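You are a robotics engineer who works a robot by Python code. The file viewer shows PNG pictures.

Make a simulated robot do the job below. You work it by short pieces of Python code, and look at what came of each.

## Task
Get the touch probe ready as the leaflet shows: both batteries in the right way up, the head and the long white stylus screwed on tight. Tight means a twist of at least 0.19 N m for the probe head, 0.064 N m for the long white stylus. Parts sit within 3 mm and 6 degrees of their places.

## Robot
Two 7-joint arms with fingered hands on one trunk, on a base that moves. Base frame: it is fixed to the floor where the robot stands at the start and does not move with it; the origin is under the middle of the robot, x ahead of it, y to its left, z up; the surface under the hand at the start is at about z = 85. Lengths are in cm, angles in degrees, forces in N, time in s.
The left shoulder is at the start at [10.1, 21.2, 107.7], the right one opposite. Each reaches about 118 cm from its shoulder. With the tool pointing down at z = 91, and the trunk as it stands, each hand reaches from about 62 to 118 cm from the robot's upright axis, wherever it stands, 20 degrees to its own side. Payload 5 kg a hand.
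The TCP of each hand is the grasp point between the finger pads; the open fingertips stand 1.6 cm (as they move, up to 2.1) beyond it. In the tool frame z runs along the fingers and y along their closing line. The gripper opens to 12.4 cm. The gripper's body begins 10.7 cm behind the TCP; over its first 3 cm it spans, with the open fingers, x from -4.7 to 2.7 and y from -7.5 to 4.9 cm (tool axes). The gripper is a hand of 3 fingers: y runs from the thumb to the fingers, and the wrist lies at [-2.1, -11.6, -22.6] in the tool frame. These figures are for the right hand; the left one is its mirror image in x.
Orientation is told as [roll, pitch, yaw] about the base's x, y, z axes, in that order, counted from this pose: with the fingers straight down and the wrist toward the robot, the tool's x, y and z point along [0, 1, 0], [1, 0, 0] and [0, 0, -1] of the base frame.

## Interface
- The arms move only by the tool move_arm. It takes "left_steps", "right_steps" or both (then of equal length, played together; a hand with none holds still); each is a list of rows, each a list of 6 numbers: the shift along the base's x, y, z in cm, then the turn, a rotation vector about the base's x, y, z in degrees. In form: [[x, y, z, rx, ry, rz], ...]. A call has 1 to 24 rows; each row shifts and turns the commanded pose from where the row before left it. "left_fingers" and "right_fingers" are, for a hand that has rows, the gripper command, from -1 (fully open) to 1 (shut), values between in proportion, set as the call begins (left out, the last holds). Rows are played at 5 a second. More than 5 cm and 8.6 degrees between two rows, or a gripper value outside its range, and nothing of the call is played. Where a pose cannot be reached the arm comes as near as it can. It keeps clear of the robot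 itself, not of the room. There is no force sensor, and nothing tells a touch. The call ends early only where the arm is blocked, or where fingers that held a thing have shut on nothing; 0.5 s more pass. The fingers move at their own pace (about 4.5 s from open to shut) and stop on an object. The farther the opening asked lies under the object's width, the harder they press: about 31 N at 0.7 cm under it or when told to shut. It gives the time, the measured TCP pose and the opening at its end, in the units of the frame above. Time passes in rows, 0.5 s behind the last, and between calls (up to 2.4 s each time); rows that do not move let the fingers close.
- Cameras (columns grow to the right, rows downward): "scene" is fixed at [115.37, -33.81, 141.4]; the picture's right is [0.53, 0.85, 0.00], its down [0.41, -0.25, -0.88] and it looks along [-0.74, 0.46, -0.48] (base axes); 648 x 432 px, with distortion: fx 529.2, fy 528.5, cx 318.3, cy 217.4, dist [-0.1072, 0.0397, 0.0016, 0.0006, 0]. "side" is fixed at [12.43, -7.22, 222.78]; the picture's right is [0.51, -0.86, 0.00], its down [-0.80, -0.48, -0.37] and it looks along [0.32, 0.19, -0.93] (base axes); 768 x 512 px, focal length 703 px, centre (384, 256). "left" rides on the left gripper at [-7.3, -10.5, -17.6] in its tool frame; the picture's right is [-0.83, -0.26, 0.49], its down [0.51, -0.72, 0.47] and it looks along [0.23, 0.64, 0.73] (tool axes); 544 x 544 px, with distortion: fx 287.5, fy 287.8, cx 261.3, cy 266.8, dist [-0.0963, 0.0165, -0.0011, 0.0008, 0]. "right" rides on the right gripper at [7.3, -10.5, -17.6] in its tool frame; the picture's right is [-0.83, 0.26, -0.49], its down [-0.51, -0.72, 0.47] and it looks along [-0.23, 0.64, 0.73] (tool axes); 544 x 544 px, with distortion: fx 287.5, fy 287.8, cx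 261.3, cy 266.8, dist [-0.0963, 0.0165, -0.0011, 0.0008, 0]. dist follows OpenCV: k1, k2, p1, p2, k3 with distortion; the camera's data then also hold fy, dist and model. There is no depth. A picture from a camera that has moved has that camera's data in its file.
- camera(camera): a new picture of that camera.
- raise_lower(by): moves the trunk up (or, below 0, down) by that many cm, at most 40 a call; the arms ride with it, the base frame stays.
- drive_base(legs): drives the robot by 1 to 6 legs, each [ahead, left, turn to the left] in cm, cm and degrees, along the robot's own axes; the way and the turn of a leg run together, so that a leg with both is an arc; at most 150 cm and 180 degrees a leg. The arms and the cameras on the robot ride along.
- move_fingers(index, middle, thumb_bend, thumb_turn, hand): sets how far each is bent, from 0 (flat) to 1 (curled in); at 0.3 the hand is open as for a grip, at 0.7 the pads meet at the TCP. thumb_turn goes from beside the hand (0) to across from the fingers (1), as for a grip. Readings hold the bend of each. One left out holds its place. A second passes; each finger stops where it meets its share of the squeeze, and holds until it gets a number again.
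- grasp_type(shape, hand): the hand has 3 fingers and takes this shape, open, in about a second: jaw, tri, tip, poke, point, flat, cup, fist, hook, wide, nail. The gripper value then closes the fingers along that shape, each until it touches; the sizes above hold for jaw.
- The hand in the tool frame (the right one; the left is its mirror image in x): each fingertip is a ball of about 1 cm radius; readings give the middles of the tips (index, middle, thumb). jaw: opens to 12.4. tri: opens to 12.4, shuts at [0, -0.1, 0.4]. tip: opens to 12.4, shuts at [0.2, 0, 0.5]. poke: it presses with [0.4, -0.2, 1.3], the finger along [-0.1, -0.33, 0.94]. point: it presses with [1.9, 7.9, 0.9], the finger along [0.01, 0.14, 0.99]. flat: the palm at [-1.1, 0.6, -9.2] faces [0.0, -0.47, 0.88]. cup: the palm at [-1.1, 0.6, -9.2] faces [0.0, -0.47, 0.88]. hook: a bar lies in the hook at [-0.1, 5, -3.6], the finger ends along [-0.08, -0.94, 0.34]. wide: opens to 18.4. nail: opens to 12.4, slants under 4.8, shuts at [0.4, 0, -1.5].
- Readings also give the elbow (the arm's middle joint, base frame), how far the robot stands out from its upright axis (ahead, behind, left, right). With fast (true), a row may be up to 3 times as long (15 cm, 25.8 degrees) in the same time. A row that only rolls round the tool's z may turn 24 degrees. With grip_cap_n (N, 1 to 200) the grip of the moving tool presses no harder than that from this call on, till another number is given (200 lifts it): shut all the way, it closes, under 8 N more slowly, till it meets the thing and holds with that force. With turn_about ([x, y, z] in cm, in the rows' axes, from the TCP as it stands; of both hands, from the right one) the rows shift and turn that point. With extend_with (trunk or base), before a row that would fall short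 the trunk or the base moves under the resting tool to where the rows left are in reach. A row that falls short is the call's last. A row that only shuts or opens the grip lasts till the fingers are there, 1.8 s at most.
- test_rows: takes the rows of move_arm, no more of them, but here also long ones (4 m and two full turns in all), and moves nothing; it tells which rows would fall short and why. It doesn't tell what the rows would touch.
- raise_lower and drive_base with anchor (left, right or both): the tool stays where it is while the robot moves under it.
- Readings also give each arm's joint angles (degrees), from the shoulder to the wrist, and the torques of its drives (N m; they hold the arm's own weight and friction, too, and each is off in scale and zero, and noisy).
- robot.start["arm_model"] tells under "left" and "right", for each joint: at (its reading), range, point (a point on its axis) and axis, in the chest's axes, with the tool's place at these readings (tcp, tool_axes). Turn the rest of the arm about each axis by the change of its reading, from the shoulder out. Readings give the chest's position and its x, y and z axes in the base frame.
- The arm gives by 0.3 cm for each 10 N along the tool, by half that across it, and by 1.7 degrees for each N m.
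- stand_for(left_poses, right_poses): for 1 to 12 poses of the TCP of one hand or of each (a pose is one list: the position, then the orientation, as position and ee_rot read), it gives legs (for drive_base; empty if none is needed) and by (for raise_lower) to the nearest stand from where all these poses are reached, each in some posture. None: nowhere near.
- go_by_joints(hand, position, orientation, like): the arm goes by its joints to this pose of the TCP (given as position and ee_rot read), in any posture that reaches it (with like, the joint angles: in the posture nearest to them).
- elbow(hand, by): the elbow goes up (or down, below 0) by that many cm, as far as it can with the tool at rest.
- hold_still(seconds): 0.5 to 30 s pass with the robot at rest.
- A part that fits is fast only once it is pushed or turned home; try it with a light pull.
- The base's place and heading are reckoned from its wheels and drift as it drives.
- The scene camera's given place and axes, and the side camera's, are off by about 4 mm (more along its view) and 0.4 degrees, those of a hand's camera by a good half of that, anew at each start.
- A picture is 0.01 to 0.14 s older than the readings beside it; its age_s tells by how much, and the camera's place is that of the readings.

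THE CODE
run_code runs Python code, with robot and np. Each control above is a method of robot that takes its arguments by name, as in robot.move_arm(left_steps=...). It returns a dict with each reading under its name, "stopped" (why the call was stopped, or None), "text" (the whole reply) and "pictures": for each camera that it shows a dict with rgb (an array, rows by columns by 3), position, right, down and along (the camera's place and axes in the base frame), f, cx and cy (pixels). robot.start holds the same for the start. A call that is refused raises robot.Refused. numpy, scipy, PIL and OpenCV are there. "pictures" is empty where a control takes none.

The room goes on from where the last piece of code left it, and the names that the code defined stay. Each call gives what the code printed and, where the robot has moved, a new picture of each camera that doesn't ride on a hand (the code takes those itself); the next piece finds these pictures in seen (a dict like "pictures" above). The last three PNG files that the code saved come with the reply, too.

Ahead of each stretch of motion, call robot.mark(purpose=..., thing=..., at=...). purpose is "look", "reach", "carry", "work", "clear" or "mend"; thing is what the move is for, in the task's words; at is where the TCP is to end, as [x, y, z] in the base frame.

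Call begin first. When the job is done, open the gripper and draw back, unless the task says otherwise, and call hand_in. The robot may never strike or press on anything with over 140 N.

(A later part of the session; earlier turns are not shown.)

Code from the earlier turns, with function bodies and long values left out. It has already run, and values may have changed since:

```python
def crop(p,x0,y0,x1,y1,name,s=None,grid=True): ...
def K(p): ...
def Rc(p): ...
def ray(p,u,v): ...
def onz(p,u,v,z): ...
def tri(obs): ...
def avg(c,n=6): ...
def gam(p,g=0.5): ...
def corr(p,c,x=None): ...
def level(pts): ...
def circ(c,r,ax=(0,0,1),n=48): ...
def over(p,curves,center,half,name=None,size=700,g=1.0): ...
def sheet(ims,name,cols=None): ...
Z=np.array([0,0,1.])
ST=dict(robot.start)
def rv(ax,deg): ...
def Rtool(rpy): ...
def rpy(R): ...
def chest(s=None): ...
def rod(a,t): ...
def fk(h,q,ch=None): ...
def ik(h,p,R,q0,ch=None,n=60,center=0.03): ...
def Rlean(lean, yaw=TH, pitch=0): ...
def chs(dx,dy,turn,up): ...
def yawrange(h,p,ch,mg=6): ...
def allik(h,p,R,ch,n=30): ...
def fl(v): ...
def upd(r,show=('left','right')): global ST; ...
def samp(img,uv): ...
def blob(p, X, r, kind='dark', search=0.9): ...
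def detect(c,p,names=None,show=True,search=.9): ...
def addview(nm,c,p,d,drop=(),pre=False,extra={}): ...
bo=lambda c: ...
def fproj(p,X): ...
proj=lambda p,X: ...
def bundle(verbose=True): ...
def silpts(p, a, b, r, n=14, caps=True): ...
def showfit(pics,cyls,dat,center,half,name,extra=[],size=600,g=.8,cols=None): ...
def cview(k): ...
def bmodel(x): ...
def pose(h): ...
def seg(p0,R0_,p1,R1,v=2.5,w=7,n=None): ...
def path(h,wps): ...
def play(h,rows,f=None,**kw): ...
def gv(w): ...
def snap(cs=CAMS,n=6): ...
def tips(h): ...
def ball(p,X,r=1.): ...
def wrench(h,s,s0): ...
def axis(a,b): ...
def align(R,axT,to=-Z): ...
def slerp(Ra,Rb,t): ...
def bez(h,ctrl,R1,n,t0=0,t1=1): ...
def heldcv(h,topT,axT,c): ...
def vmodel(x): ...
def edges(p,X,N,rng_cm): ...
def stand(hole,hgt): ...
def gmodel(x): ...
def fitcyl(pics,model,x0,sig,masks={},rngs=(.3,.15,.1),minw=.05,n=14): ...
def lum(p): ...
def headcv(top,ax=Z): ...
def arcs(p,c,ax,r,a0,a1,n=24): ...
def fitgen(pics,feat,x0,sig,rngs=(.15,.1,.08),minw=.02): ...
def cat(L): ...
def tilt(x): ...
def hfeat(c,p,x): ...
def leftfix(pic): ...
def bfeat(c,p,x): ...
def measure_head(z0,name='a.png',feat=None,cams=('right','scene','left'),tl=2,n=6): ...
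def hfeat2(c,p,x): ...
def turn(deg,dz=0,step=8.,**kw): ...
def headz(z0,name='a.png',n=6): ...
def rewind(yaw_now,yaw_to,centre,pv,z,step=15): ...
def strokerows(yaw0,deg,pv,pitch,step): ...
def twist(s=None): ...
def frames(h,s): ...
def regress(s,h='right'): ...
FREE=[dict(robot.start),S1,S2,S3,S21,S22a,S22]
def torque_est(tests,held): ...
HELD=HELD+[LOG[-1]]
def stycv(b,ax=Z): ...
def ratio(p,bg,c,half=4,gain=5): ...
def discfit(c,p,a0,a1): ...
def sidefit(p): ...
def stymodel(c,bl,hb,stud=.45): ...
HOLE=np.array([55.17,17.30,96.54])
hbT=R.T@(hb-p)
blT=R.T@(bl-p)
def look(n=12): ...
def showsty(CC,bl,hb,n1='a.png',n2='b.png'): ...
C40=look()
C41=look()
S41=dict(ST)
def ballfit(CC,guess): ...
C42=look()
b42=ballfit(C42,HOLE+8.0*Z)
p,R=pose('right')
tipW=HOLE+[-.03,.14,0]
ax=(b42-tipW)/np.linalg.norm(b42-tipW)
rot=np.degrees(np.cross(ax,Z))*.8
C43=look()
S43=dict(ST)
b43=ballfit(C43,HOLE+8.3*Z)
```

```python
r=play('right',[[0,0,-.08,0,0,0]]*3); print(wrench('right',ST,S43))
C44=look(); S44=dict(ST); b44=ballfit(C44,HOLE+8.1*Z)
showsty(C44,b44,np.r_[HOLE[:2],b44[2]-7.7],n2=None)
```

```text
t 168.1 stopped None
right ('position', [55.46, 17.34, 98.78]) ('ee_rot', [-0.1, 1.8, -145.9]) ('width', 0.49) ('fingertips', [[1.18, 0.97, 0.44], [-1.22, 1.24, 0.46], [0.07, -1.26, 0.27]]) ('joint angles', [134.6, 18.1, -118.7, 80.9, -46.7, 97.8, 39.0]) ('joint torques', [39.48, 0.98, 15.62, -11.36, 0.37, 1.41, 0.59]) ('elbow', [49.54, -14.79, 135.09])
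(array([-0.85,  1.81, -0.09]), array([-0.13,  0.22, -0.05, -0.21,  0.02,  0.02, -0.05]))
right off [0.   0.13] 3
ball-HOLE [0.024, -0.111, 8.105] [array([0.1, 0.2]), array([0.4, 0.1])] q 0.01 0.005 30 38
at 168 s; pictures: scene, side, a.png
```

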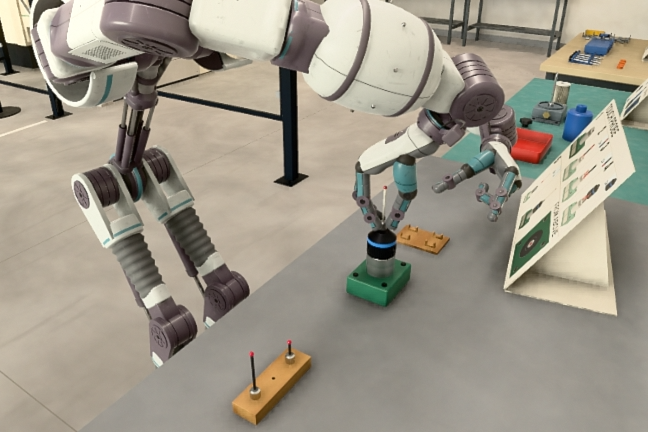

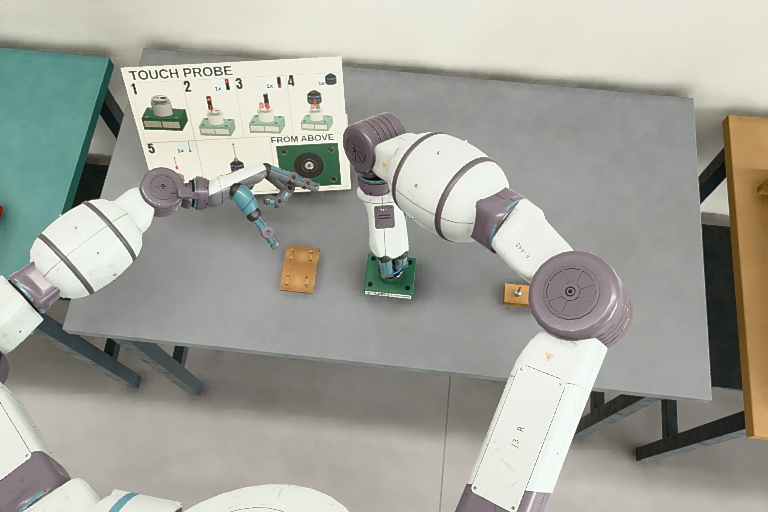

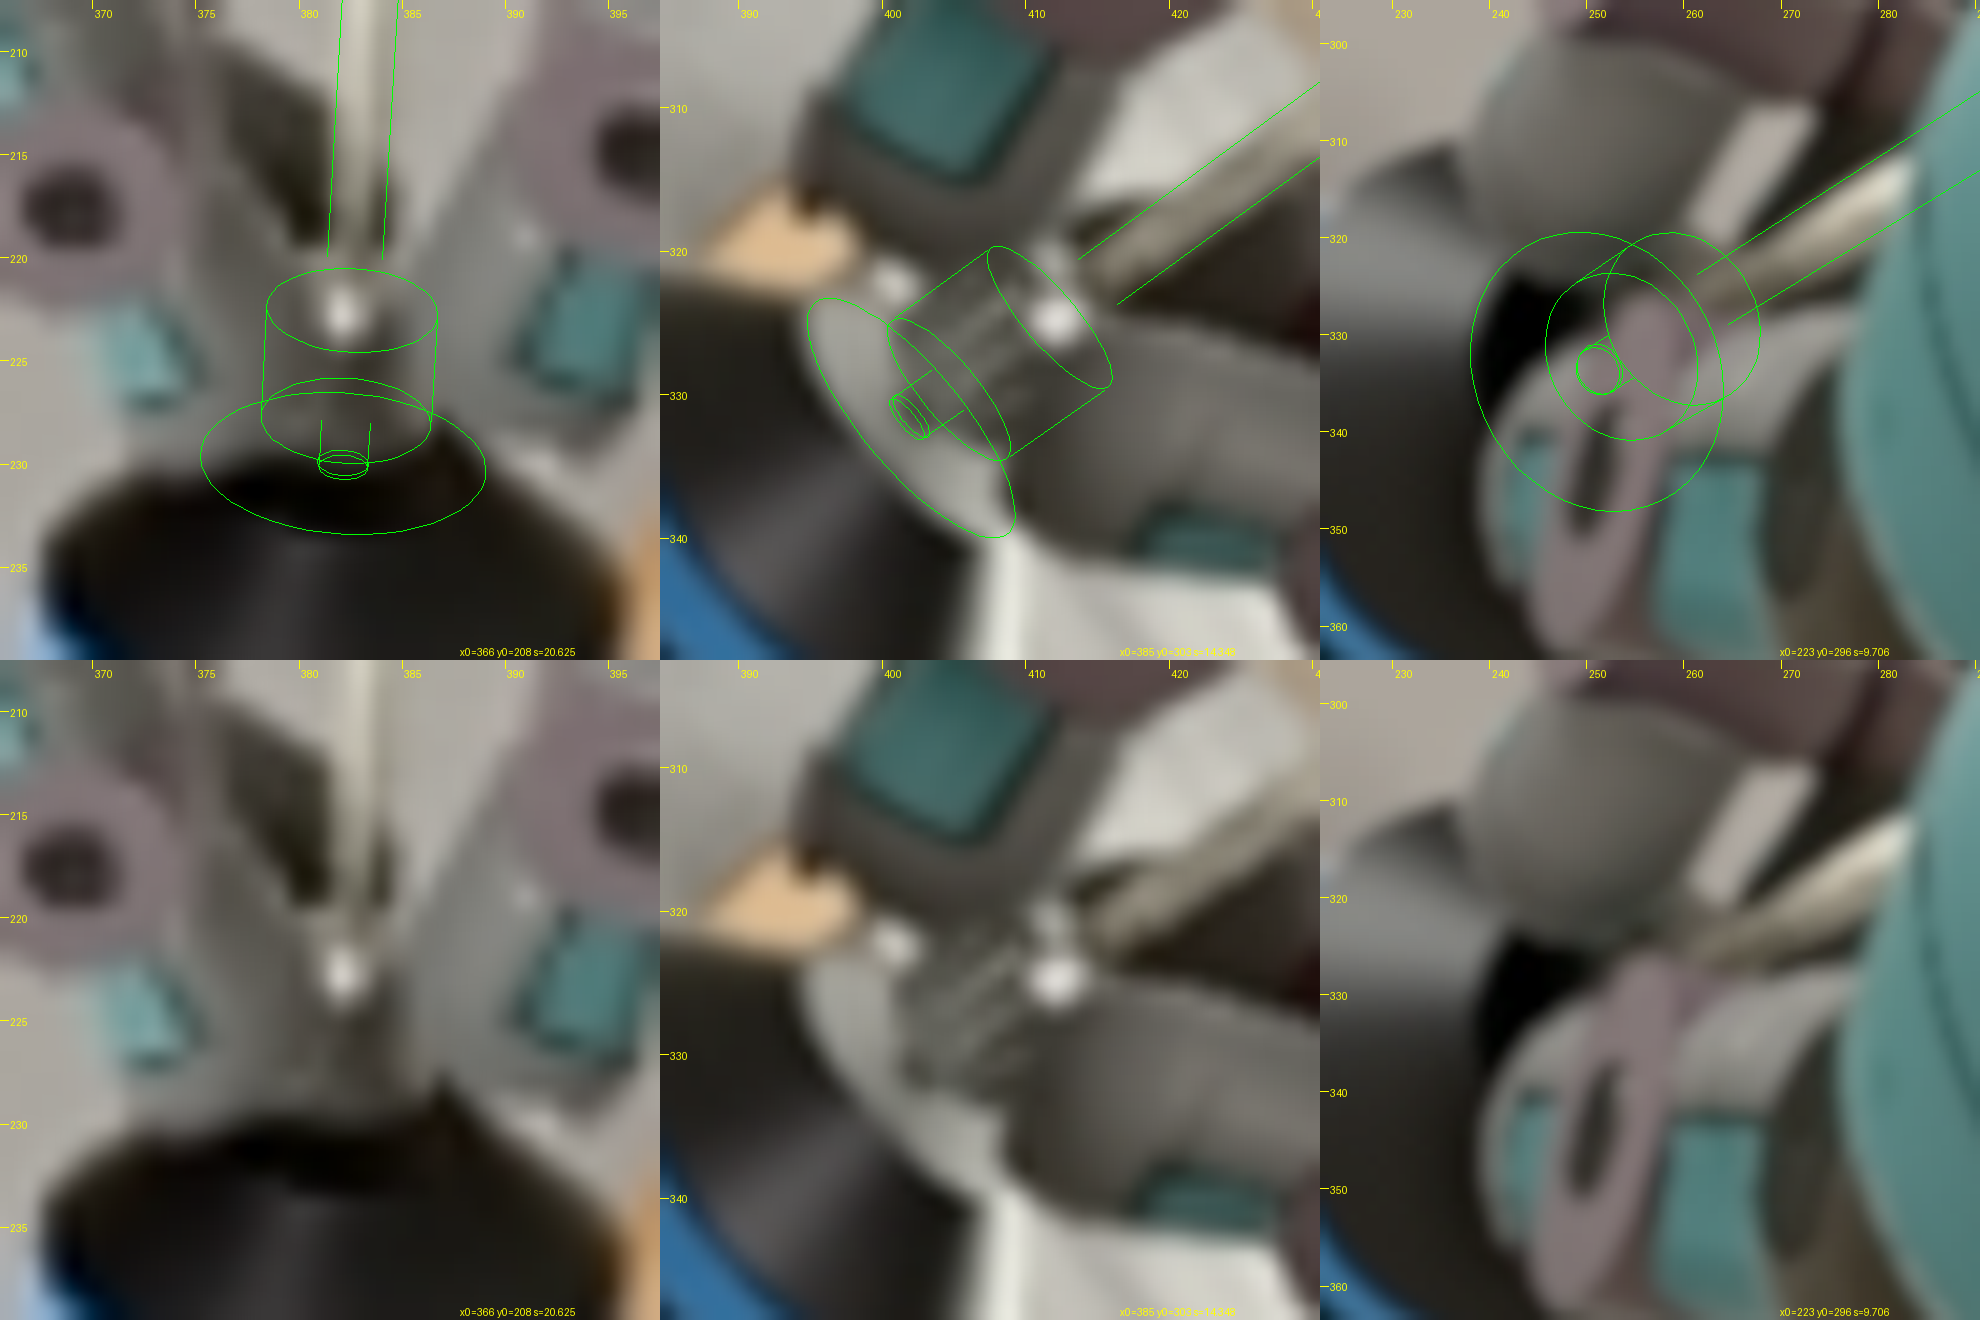

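```python
r=play('right',[[0,.02,-.08,0,0,0]]*3); print(wrench('right',ST,S43))
C45=look(); S45=dict(ST); b45=ballfit(C45,HOLE+8.0*Z)
showsty(C45,b45,np.r_[HOLE[:2],b45[2]-7.7],n2=None)
```

```text
t 168.8 stopped None
right ('position', [55.53, 17.29, 98.79]) ('ee_rot', [-0.1, 1.9, -145.9]) ('width', 0.57) ('fingertips', [[1.18, 0.97, 0.44], [-1.22, 1.24, 0.46], [0.09, -1.24, 0.34]]) ('joint angles', [134.5, 18.0, -118.7, 80.8, -46.7, 97.7, 39.0]) ('joint torques', [36.27, 1.06, 13.65, -10.59, 0.11, 0.72, 0.5]) ('elbow', [49.59, -14.62, 134.94])
(array([-0.86,  1.37,  5.8 ]), array([ 0.25,  0.77, -0.19, -0.05,  0.04, -0.01, -0.05]))
right off [0.04 0.24] 3
ball-HOLE [0.044, -0.115, 8.101] [array([0.2, 0.2]), array([0.5, 0.1])] q 0.011 0.005 28 38
at 169 s; pictures: scene, side, a.png
```

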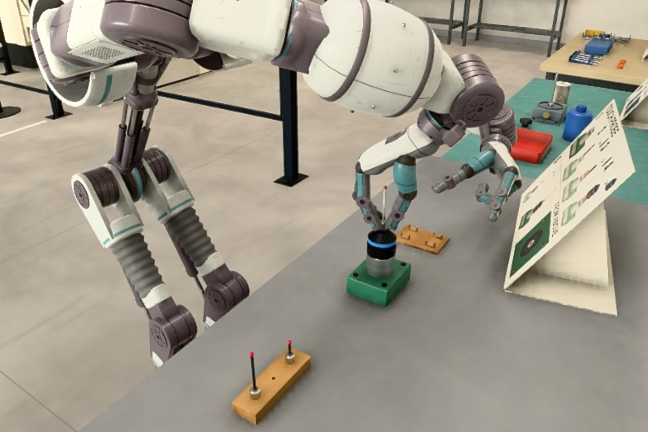

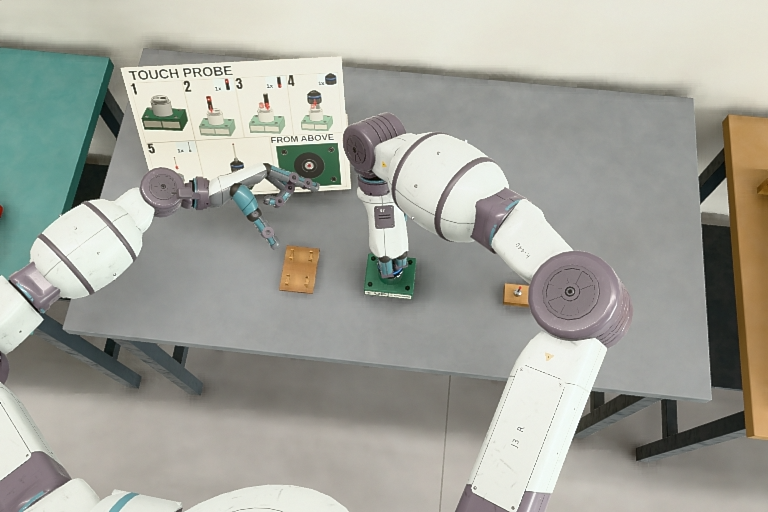

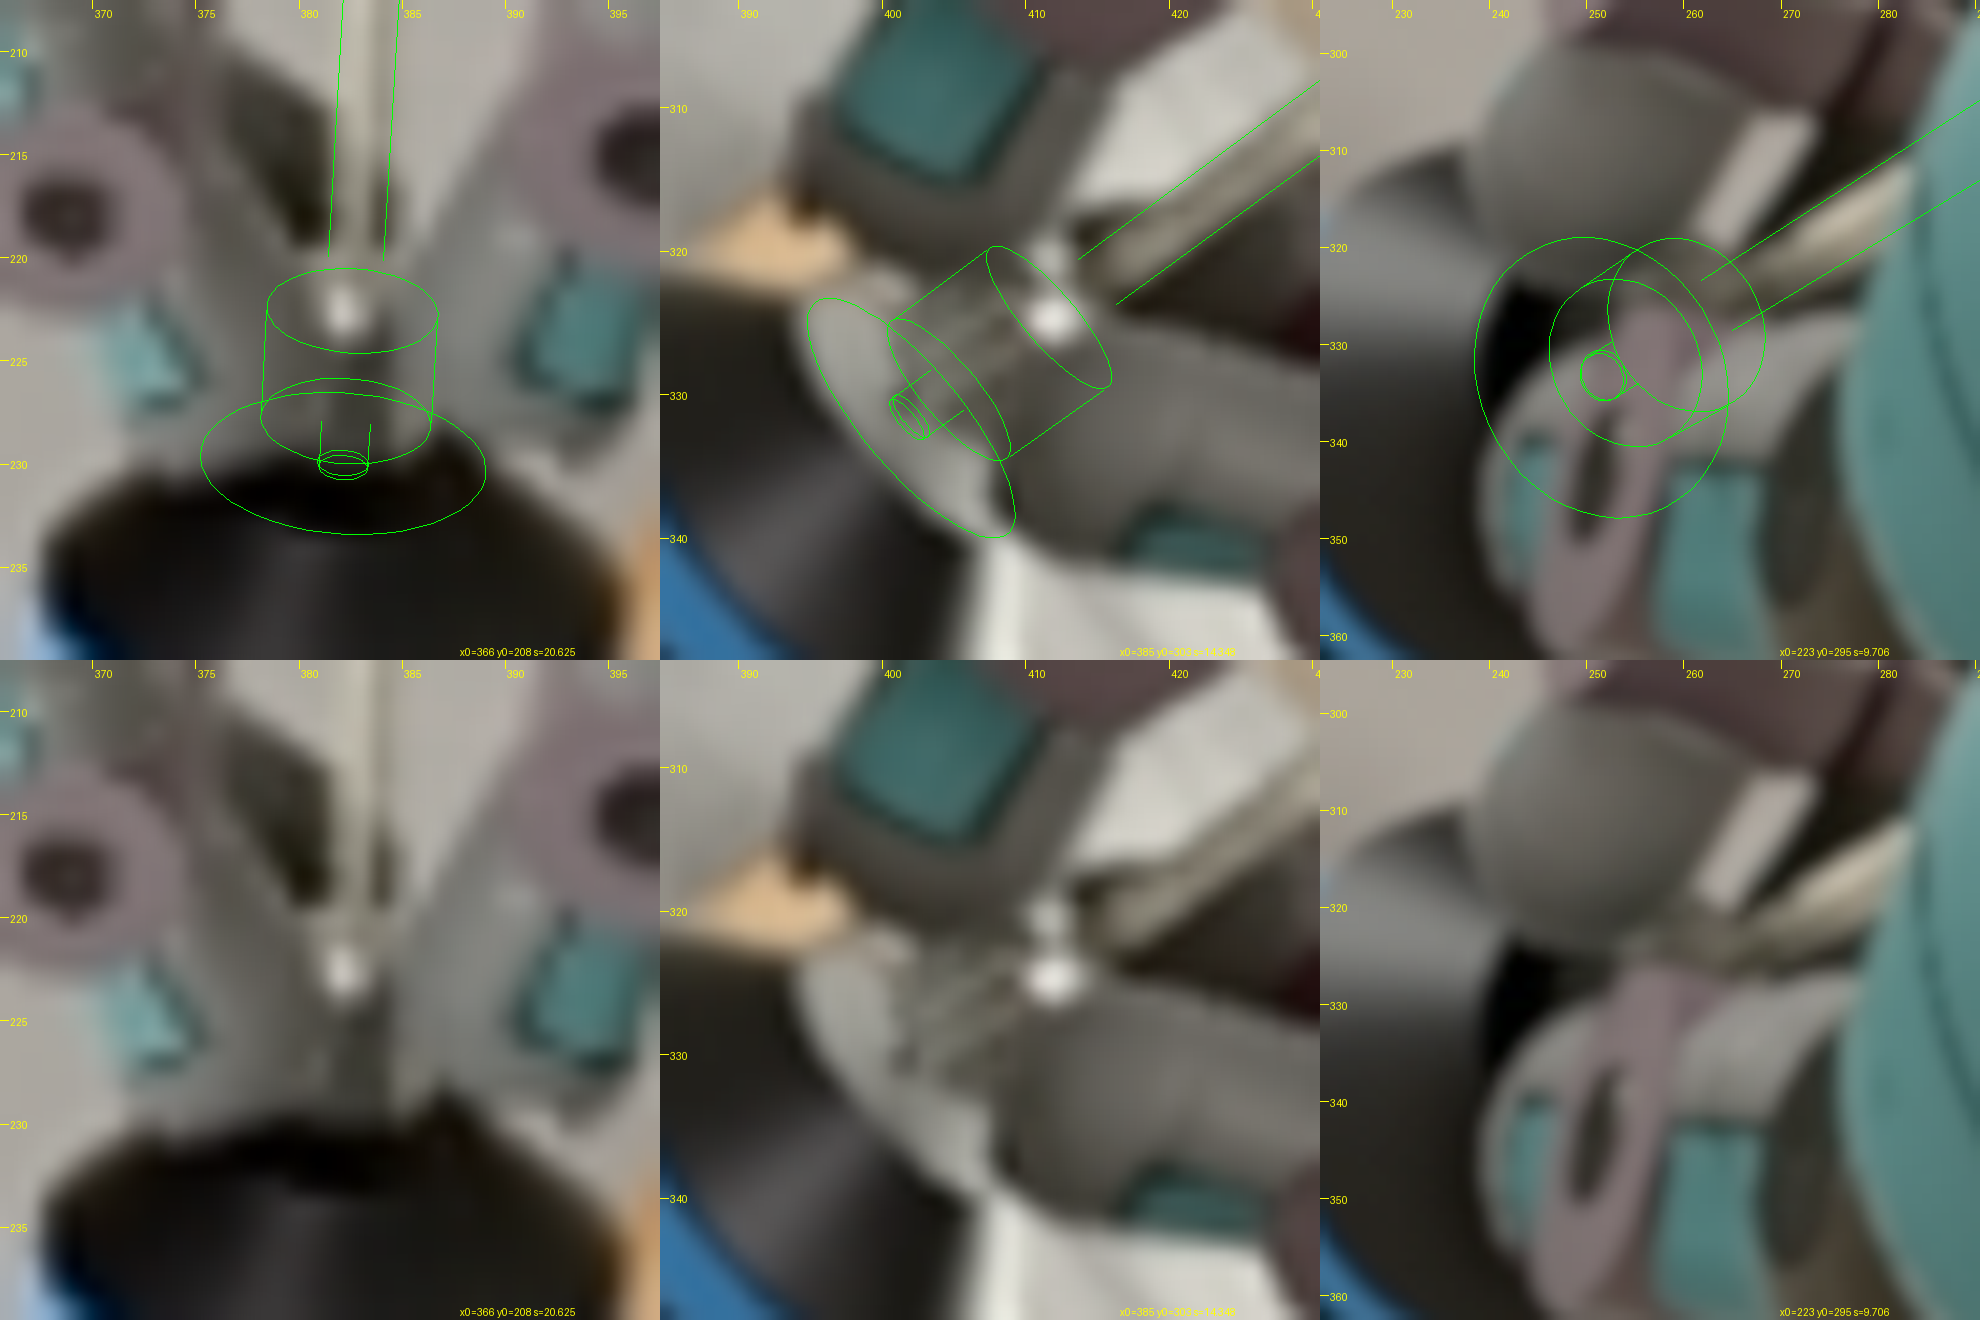

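```python
import inspect
print(ST.keys())
print(pose('right'))
```

```text
dict_keys(['stopped', 'text', 'time_s', 'left_position', 'left_ee_rot', 'left_width', 'left_shape', 'left_bend', 'left_fingertips', 'left_joint angles', 'left_joint torques', 'left_elbow', 'right_position', 'right_ee_rot', 'right_width', 'right_shape', 'right_bend', 'right_fingertips', 'right_joint angles', 'right_joint torques', 'right_elbow', 'trunk travel left (down, up)', 'robot x, y, heading', 'stands out', 'chest position', 'chest axes', 'pictures', 'arm_model', "left joints allow a turn about the tool's z of", "right joints allow a turn about the tool's z of"])
(array([55.53, 17.29, 98.79]), array([[ 0.56, -0.83,  0.03],
       [-0.83, -0.56,  0.02],
       [-0.  , -0.03, -1.  ]]))
at 169 s; pictures: none, as the robot has not moved
```

```python
CC=look(); B0=ballfit(CC,HOLE+np.array([0.04,-.1,8.1]))
showsty(CC,B0,HOLE+np.array([0,0,.45]))
p,R=pose('right'); print('hole in tool',R.T@(HOLE-p)); print(tips('right')-HOLE)
print(ST["right joints allow a turn about the tool's z of"])
```

```text
right off [0.04 0.24] 3
ball-HOLE [0.043, -0.117, 8.103] [array([0.2, 0.3]), array([0.6, 0.1])] q 0.009 0.006 28 39
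hole in tool [-0.21  0.37  2.24]
[[ 0.23 -1.52  1.78]
 [-1.34  0.31  1.75]
 [ 1.45  0.62  1.95]]
[130.0, -210.0]
at 169 s; pictures: a.png, b.png
```

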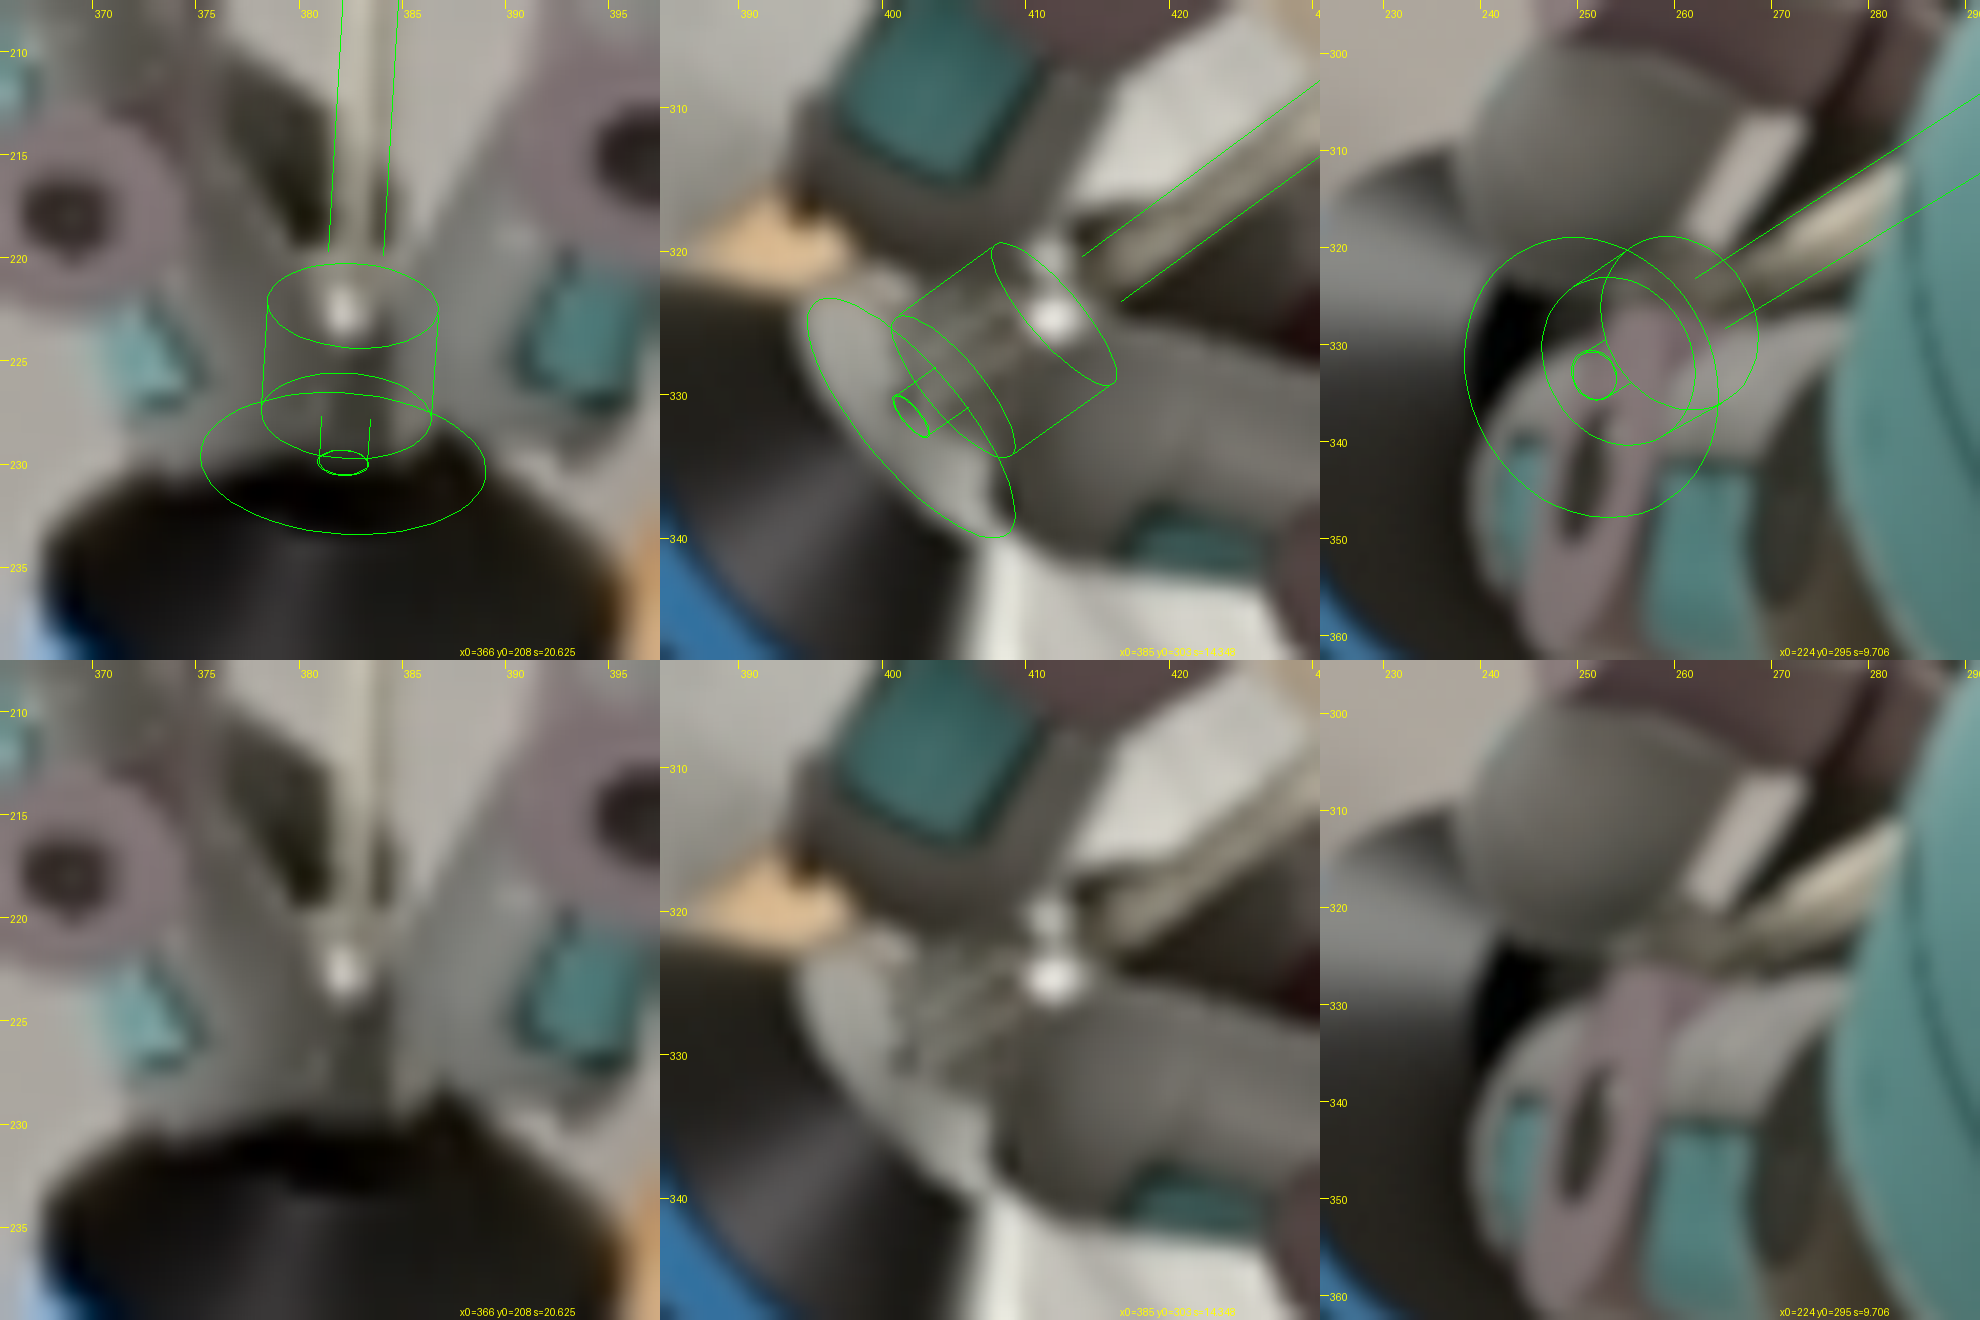

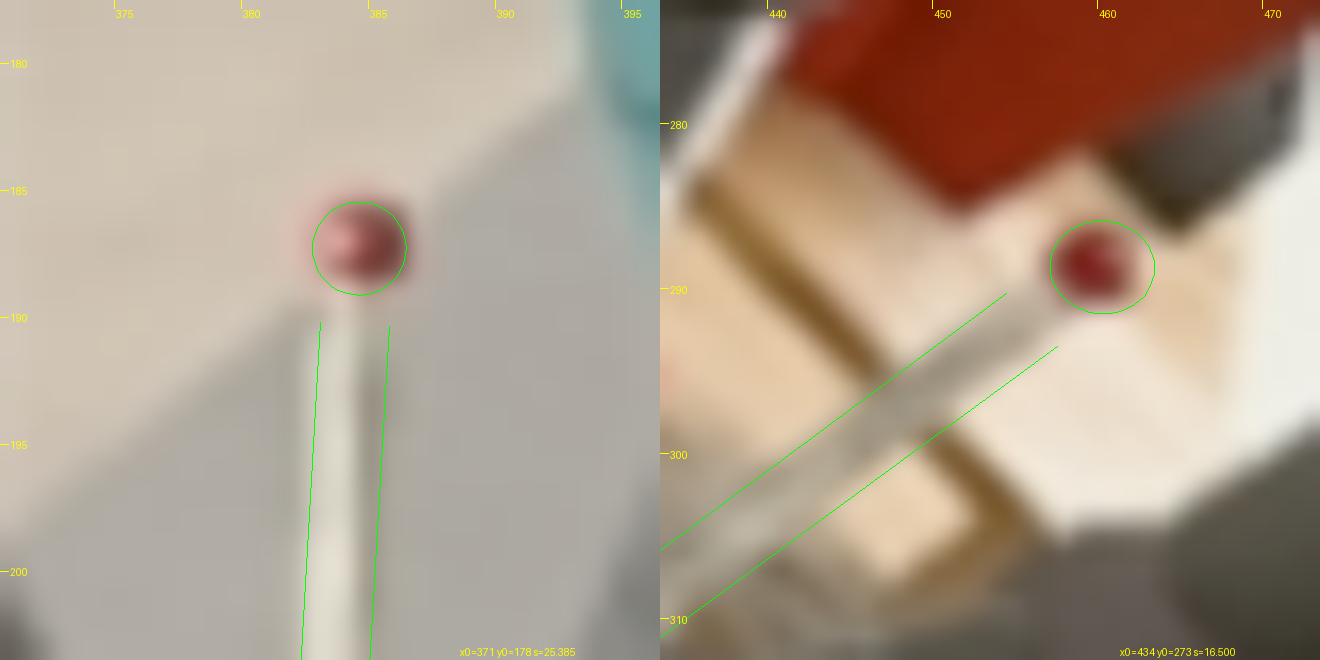

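```python
p,R=pose('right'); piv=R@np.array([-0.09,0.29,1.3])
robot.mark(purpose='work',thing='long white stylus',at=fl(p+piv-rv(Z,-105)@piv))
rows=[[0,0,0,0,0,-7.5]]*14
r=play('right',rows,turn_about=fl(piv)); S46=dict(ST)
print('twist',twist())
CC=look(); B1=ballfit(CC,B0)
showsty(CC,B1,HOLE+np.array([0,0,.42]),n2=None)
torque_est([S45,S46],HELD)
```

```text
t 172.0 stopped None
right ('position', [55.25, 16.89, 98.71]) ('ee_rot', [-0.1, 1.4, 108.9]) ('width', 0.52) ('fingertips', [[1.21, 1.03, 0.44], [-1.22, 1.24, 0.46], [0.09, -1.24, 0.34]]) ('joint angles', [144.2, 36.5, -128.6, 102.2, -41.1, 38.7, 125.8]) ('joint torques', [32.54, -6.81, 17.47, -9.42, 0.79, -0.16, 0.4]) ('elbow', [46.97, -30.92, 139.18])
twist -0.095
right off [0.16 0.05] 3
ball-HOLE [-0.133, 0.018, 8.042] [array([0.1, 0.1]), array([0.2, 0. ])] q 0.008 0.028 35 8
169 -145.9 0.57 [-1.57  2.16  6.01 -0.08 -0.13  0.13] +-0.06 twist -0.11
172 108.9 0.52 [ 0.56 -1.22  3.8   0.07 -0.03 -0.09] +-0.07 twist -0.10
at 172 s; pictures: scene, side, a.png
```

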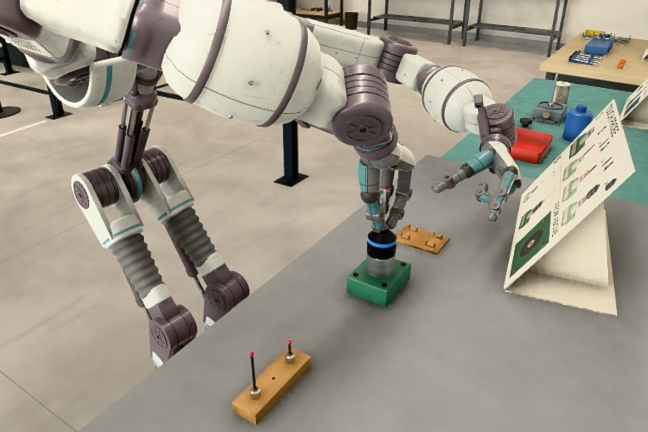

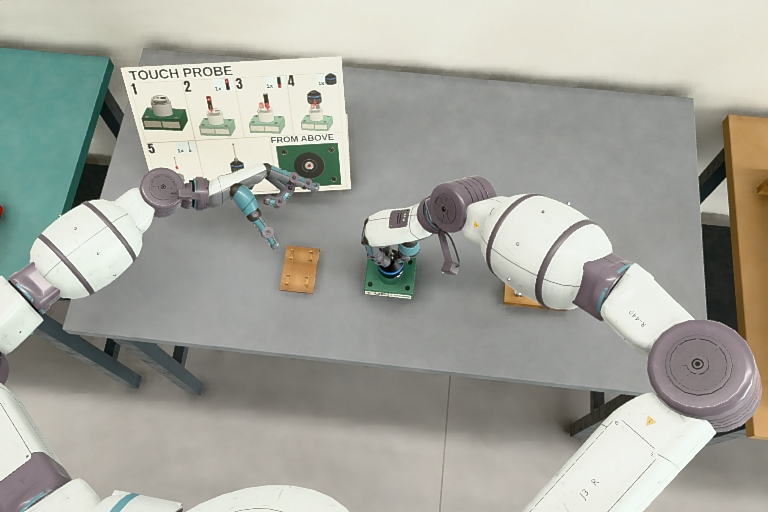

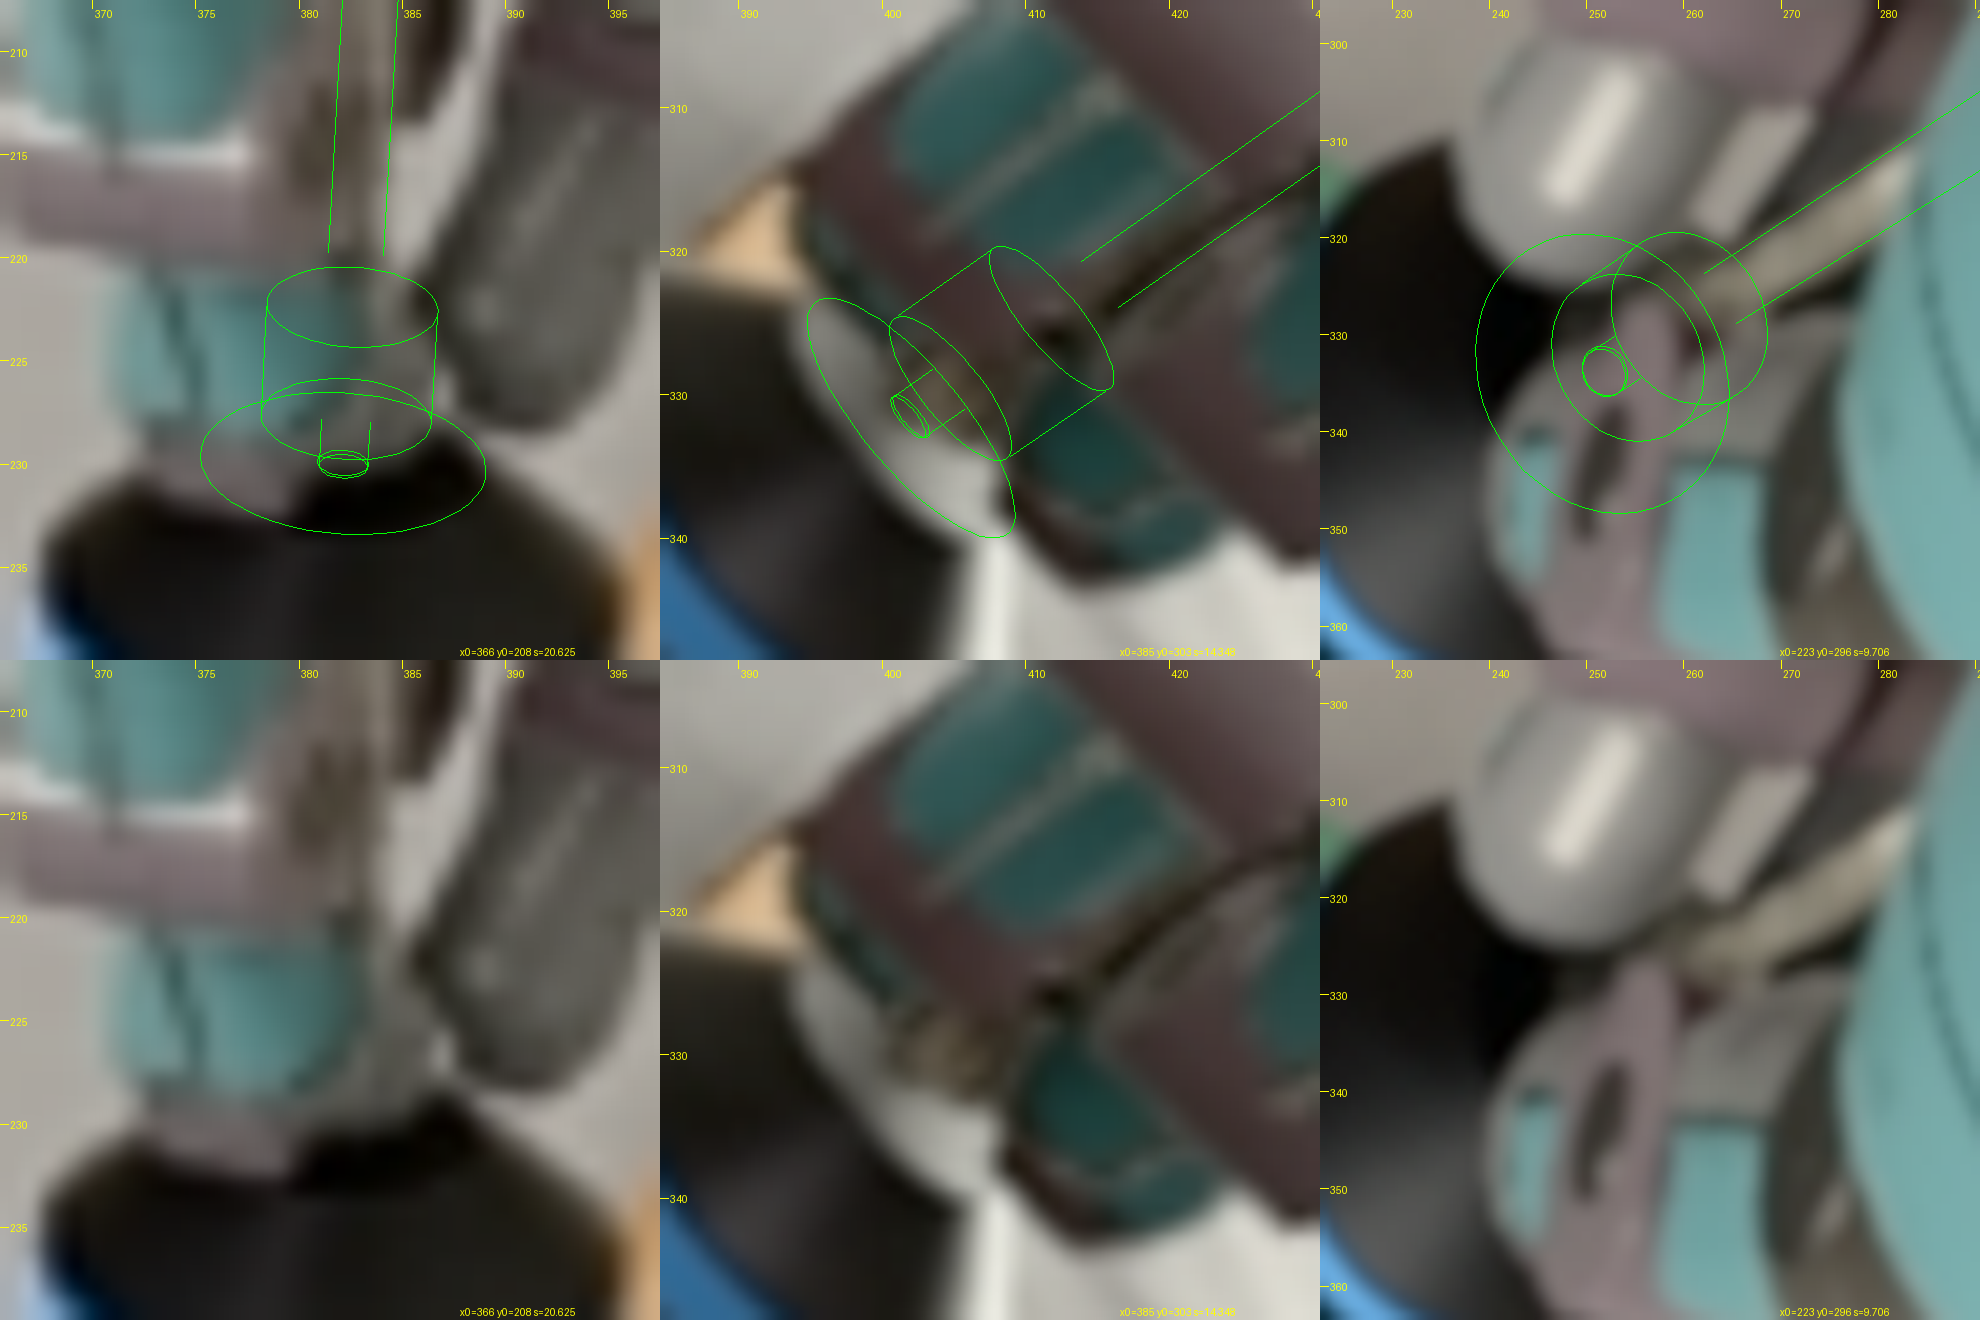

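```python
C46=CC
def ballscene(C,g):
    bs=blob(C,g,.3,'red',.8); return np.array(bs[0]),bs[3],bs[4]
print(ballscene(CC['scene'],B1))
p,R=pose('right')
robot.mark(purpose='work',thing='long white stylus',at=fl(p+.4*Z))
r=play('right',[[0,0,.2,0,0,0]]*2); S47=dict(ST)
print(wrench('right',S47,S46))
CC=look(); B2=ballfit(CC,B1); print(ballscene(CC['scene'],B1))
sheet([over(C[c],stymodel(C[c],B1,HOLE+.42*Z),B1-.8*Z,2,size=600,g=.8) for C in (C46,CC) for c in('scene','left','right')],'a.png',3)
```

```text
(array([384.54, 186.98]), np.float64(0.008512214660558761), np.float64(34.96437267104455))
t 172.7 stopped None
right ('position', [55.28, 16.93, 98.8]) ('ee_rot', [-0.1, 1.3, 109.0]) ('width', 0.5) ('fingertips', [[1.21, 1.03, 0.44], [-1.26, 1.16, 0.48], [0.01, -1.28, 0.31]]) ('joint angles', [144.3, 36.6, -128.5, 102.3, -41.0, 38.9, 125.8]) ('joint torques', [35.6, -6.26, 21.39, -11.28, 1.06, -0.98, 0.33]) ('elbow', [47.21, -31.06, 138.97])
(array([-1.67, -1.65, -5.77]), array([-1.  ,  0.26,  0.58, -0.1 , -0.01,  0.05, -0.07]))
right off [0.08 0.05] 3
ball-HOLE [-0.11, -0.003, 8.068] [array([-0.2, -0.2]), array([-0.5, -0.1])] q 0.01 0.01 25 17
(array([384.8 , 187.23]), np.float64(0.009744119884757232), np.float64(24.52258573732015))
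at 173 s; pictures: scene, side, a.png
```

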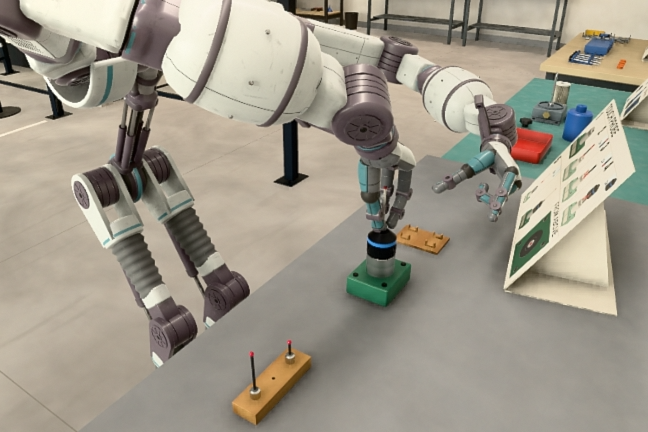

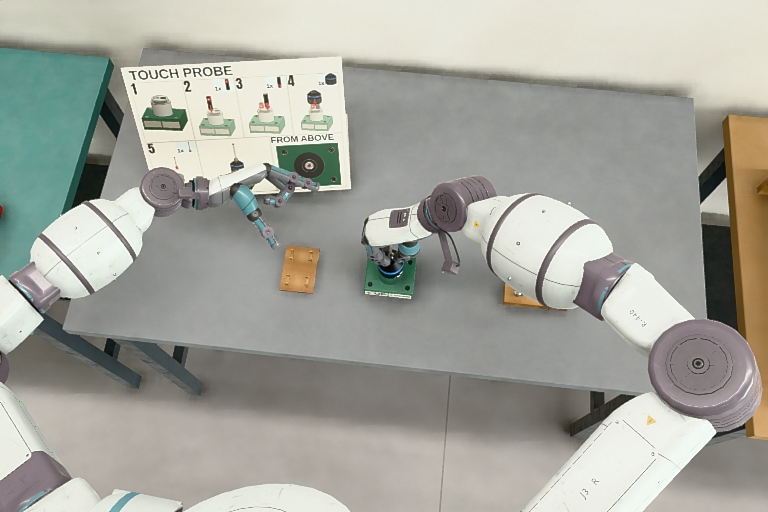

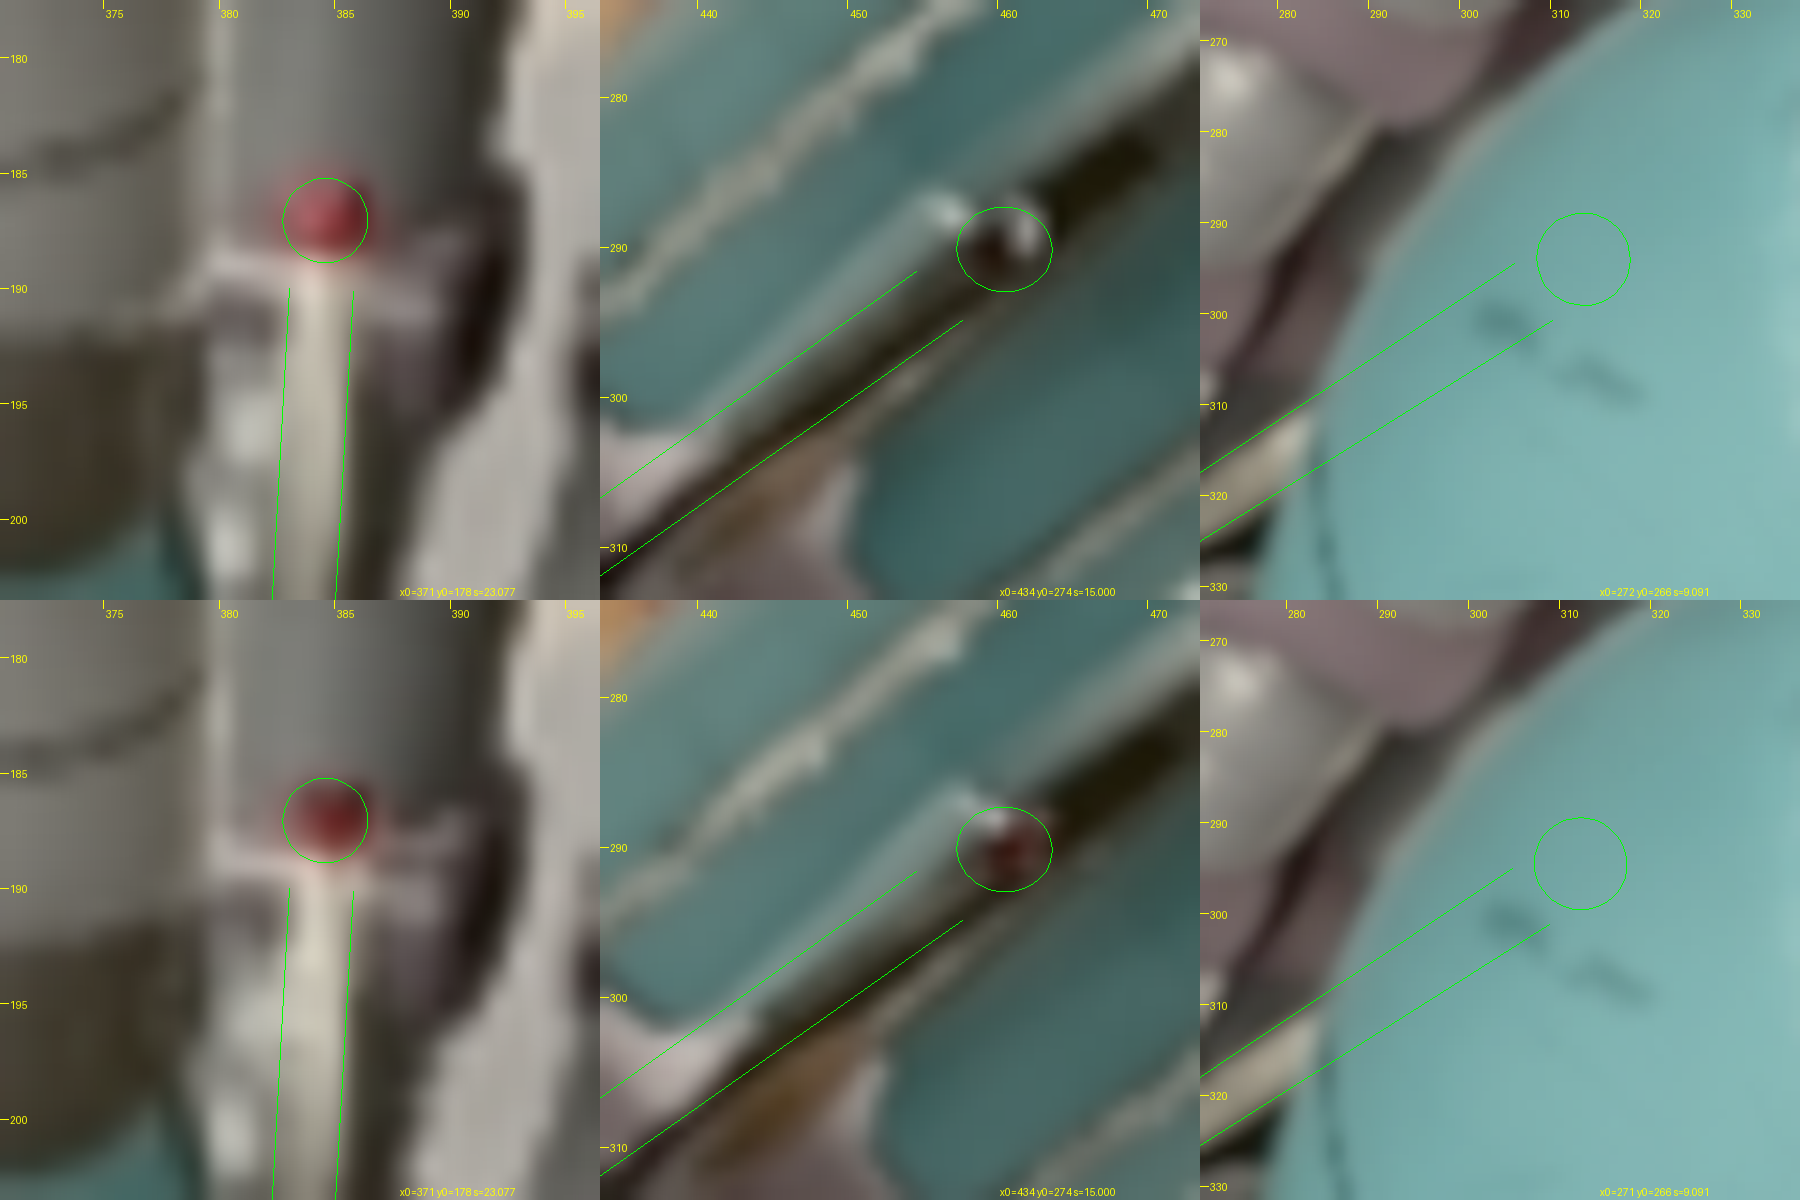

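```python
torque_est([S43,S45,S46,S47],HELD)
print(len(FREE),len(HELD)); print([(round(s['time_s']),s['right_ee_rot'][2],s['right_position']) for s in FREE])
```

```text
167 -145.9 0.46 [-0.5   0.57  0.33 -0.   -0.07  0.13] +-0.06 twist -0.08
169 -145.9 0.57 [-1.57  2.16  6.01 -0.08 -0.13  0.13] +-0.06 twist -0.11
172 108.9 0.52 [ 0.56 -1.22  3.8   0.07 -0.03 -0.09] +-0.07 twist -0.10
173 109.0 0.5 [-1.08 -3.05 -1.7   0.06 -0.07 -0.19] +-0.07 twist -0.04
10 21
[(0, 0.0, [68.07, -13.11, 110.27]), (2, 0.0, [68.25, -13.0, 126.08]), (6, 0.5, [68.0, -12.55, 126.13]), (17, 0.5, [68.04, -12.6, 126.17]), (68, 35.0, [80.38, 14.57, 98.12]), (69, 35.0, [80.37, 14.74, 98.02]), (72, 35.0, [80.06, 14.33, 87.04]), (144, 24.7, [66.75, -10.6, 98.49]), (146, 24.6, [66.52, -10.46, 89.0]), (163, -146.1, [55.41, 17.45, 100.42])]
at 173 s; pictures: none, as the robot has not moved
```

```python
C47=CC
p,R=pose('right')
robot.mark(purpose='work',thing='long white stylus',at=fl(p+.3*Z))
r=play('right',[[0,0,.3,0,0,0]]); S48=dict(ST)
print(wrench('right',S48,S46)); torque_est([S48],HELD)
CC=look(); B3=ballfit(CC,B1); print(ballscene(CC['scene'],B1))
sheet([over(C[c],stymodel(C[c],B1,HOLE+.42*Z),B1-.8*Z,2,size=600,g=.8) for C in (C47,CC) for c in('scene','left')],'a.png',2)
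```

```text
t 173.5 stopped None
right ('position', [55.32, 17.11, 99.23]) ('ee_rot', [0.0, 1.3, 109.0]) ('width', 0.47) ('fingertips', [[1.33, 0.9, 0.48], [-1.24, 1.0, 0.37], [-0.01, -1.0, 0.2]]) ('joint angles', [144.5, 36.6, -128.4, 102.2, -40.9, 39.1, 125.9]) ('joint torques', [34.32, -6.28, 18.52, -9.6, 0.96, -0.35, 0.53]) ('elbow', [46.77, -31.25, 139.21])
(array([ 0.03, -0.1 , -2.52]), array([ 0.23,  0.4 , -0.2 ,  0.13, -0.03, -0.05,  0.1 ]))
174 109.0 0.47 [ 0.54 -0.96  1.26  0.06  0.01  0.05] +-0.07 twist 0.06
right off [ 0.13 -0.04] 3
ball-HOLE [-0.105, -0.07, 8.086] [array([-0.1, -0.1]), array([-0.2, -0. ])] q 0.006 0.015 29 19
(array([384.37, 187.07]), np.float64(0.006247657996810929), np.float64(28.989768675867207))
at 174 s; pictures: scene, side, a.png
```

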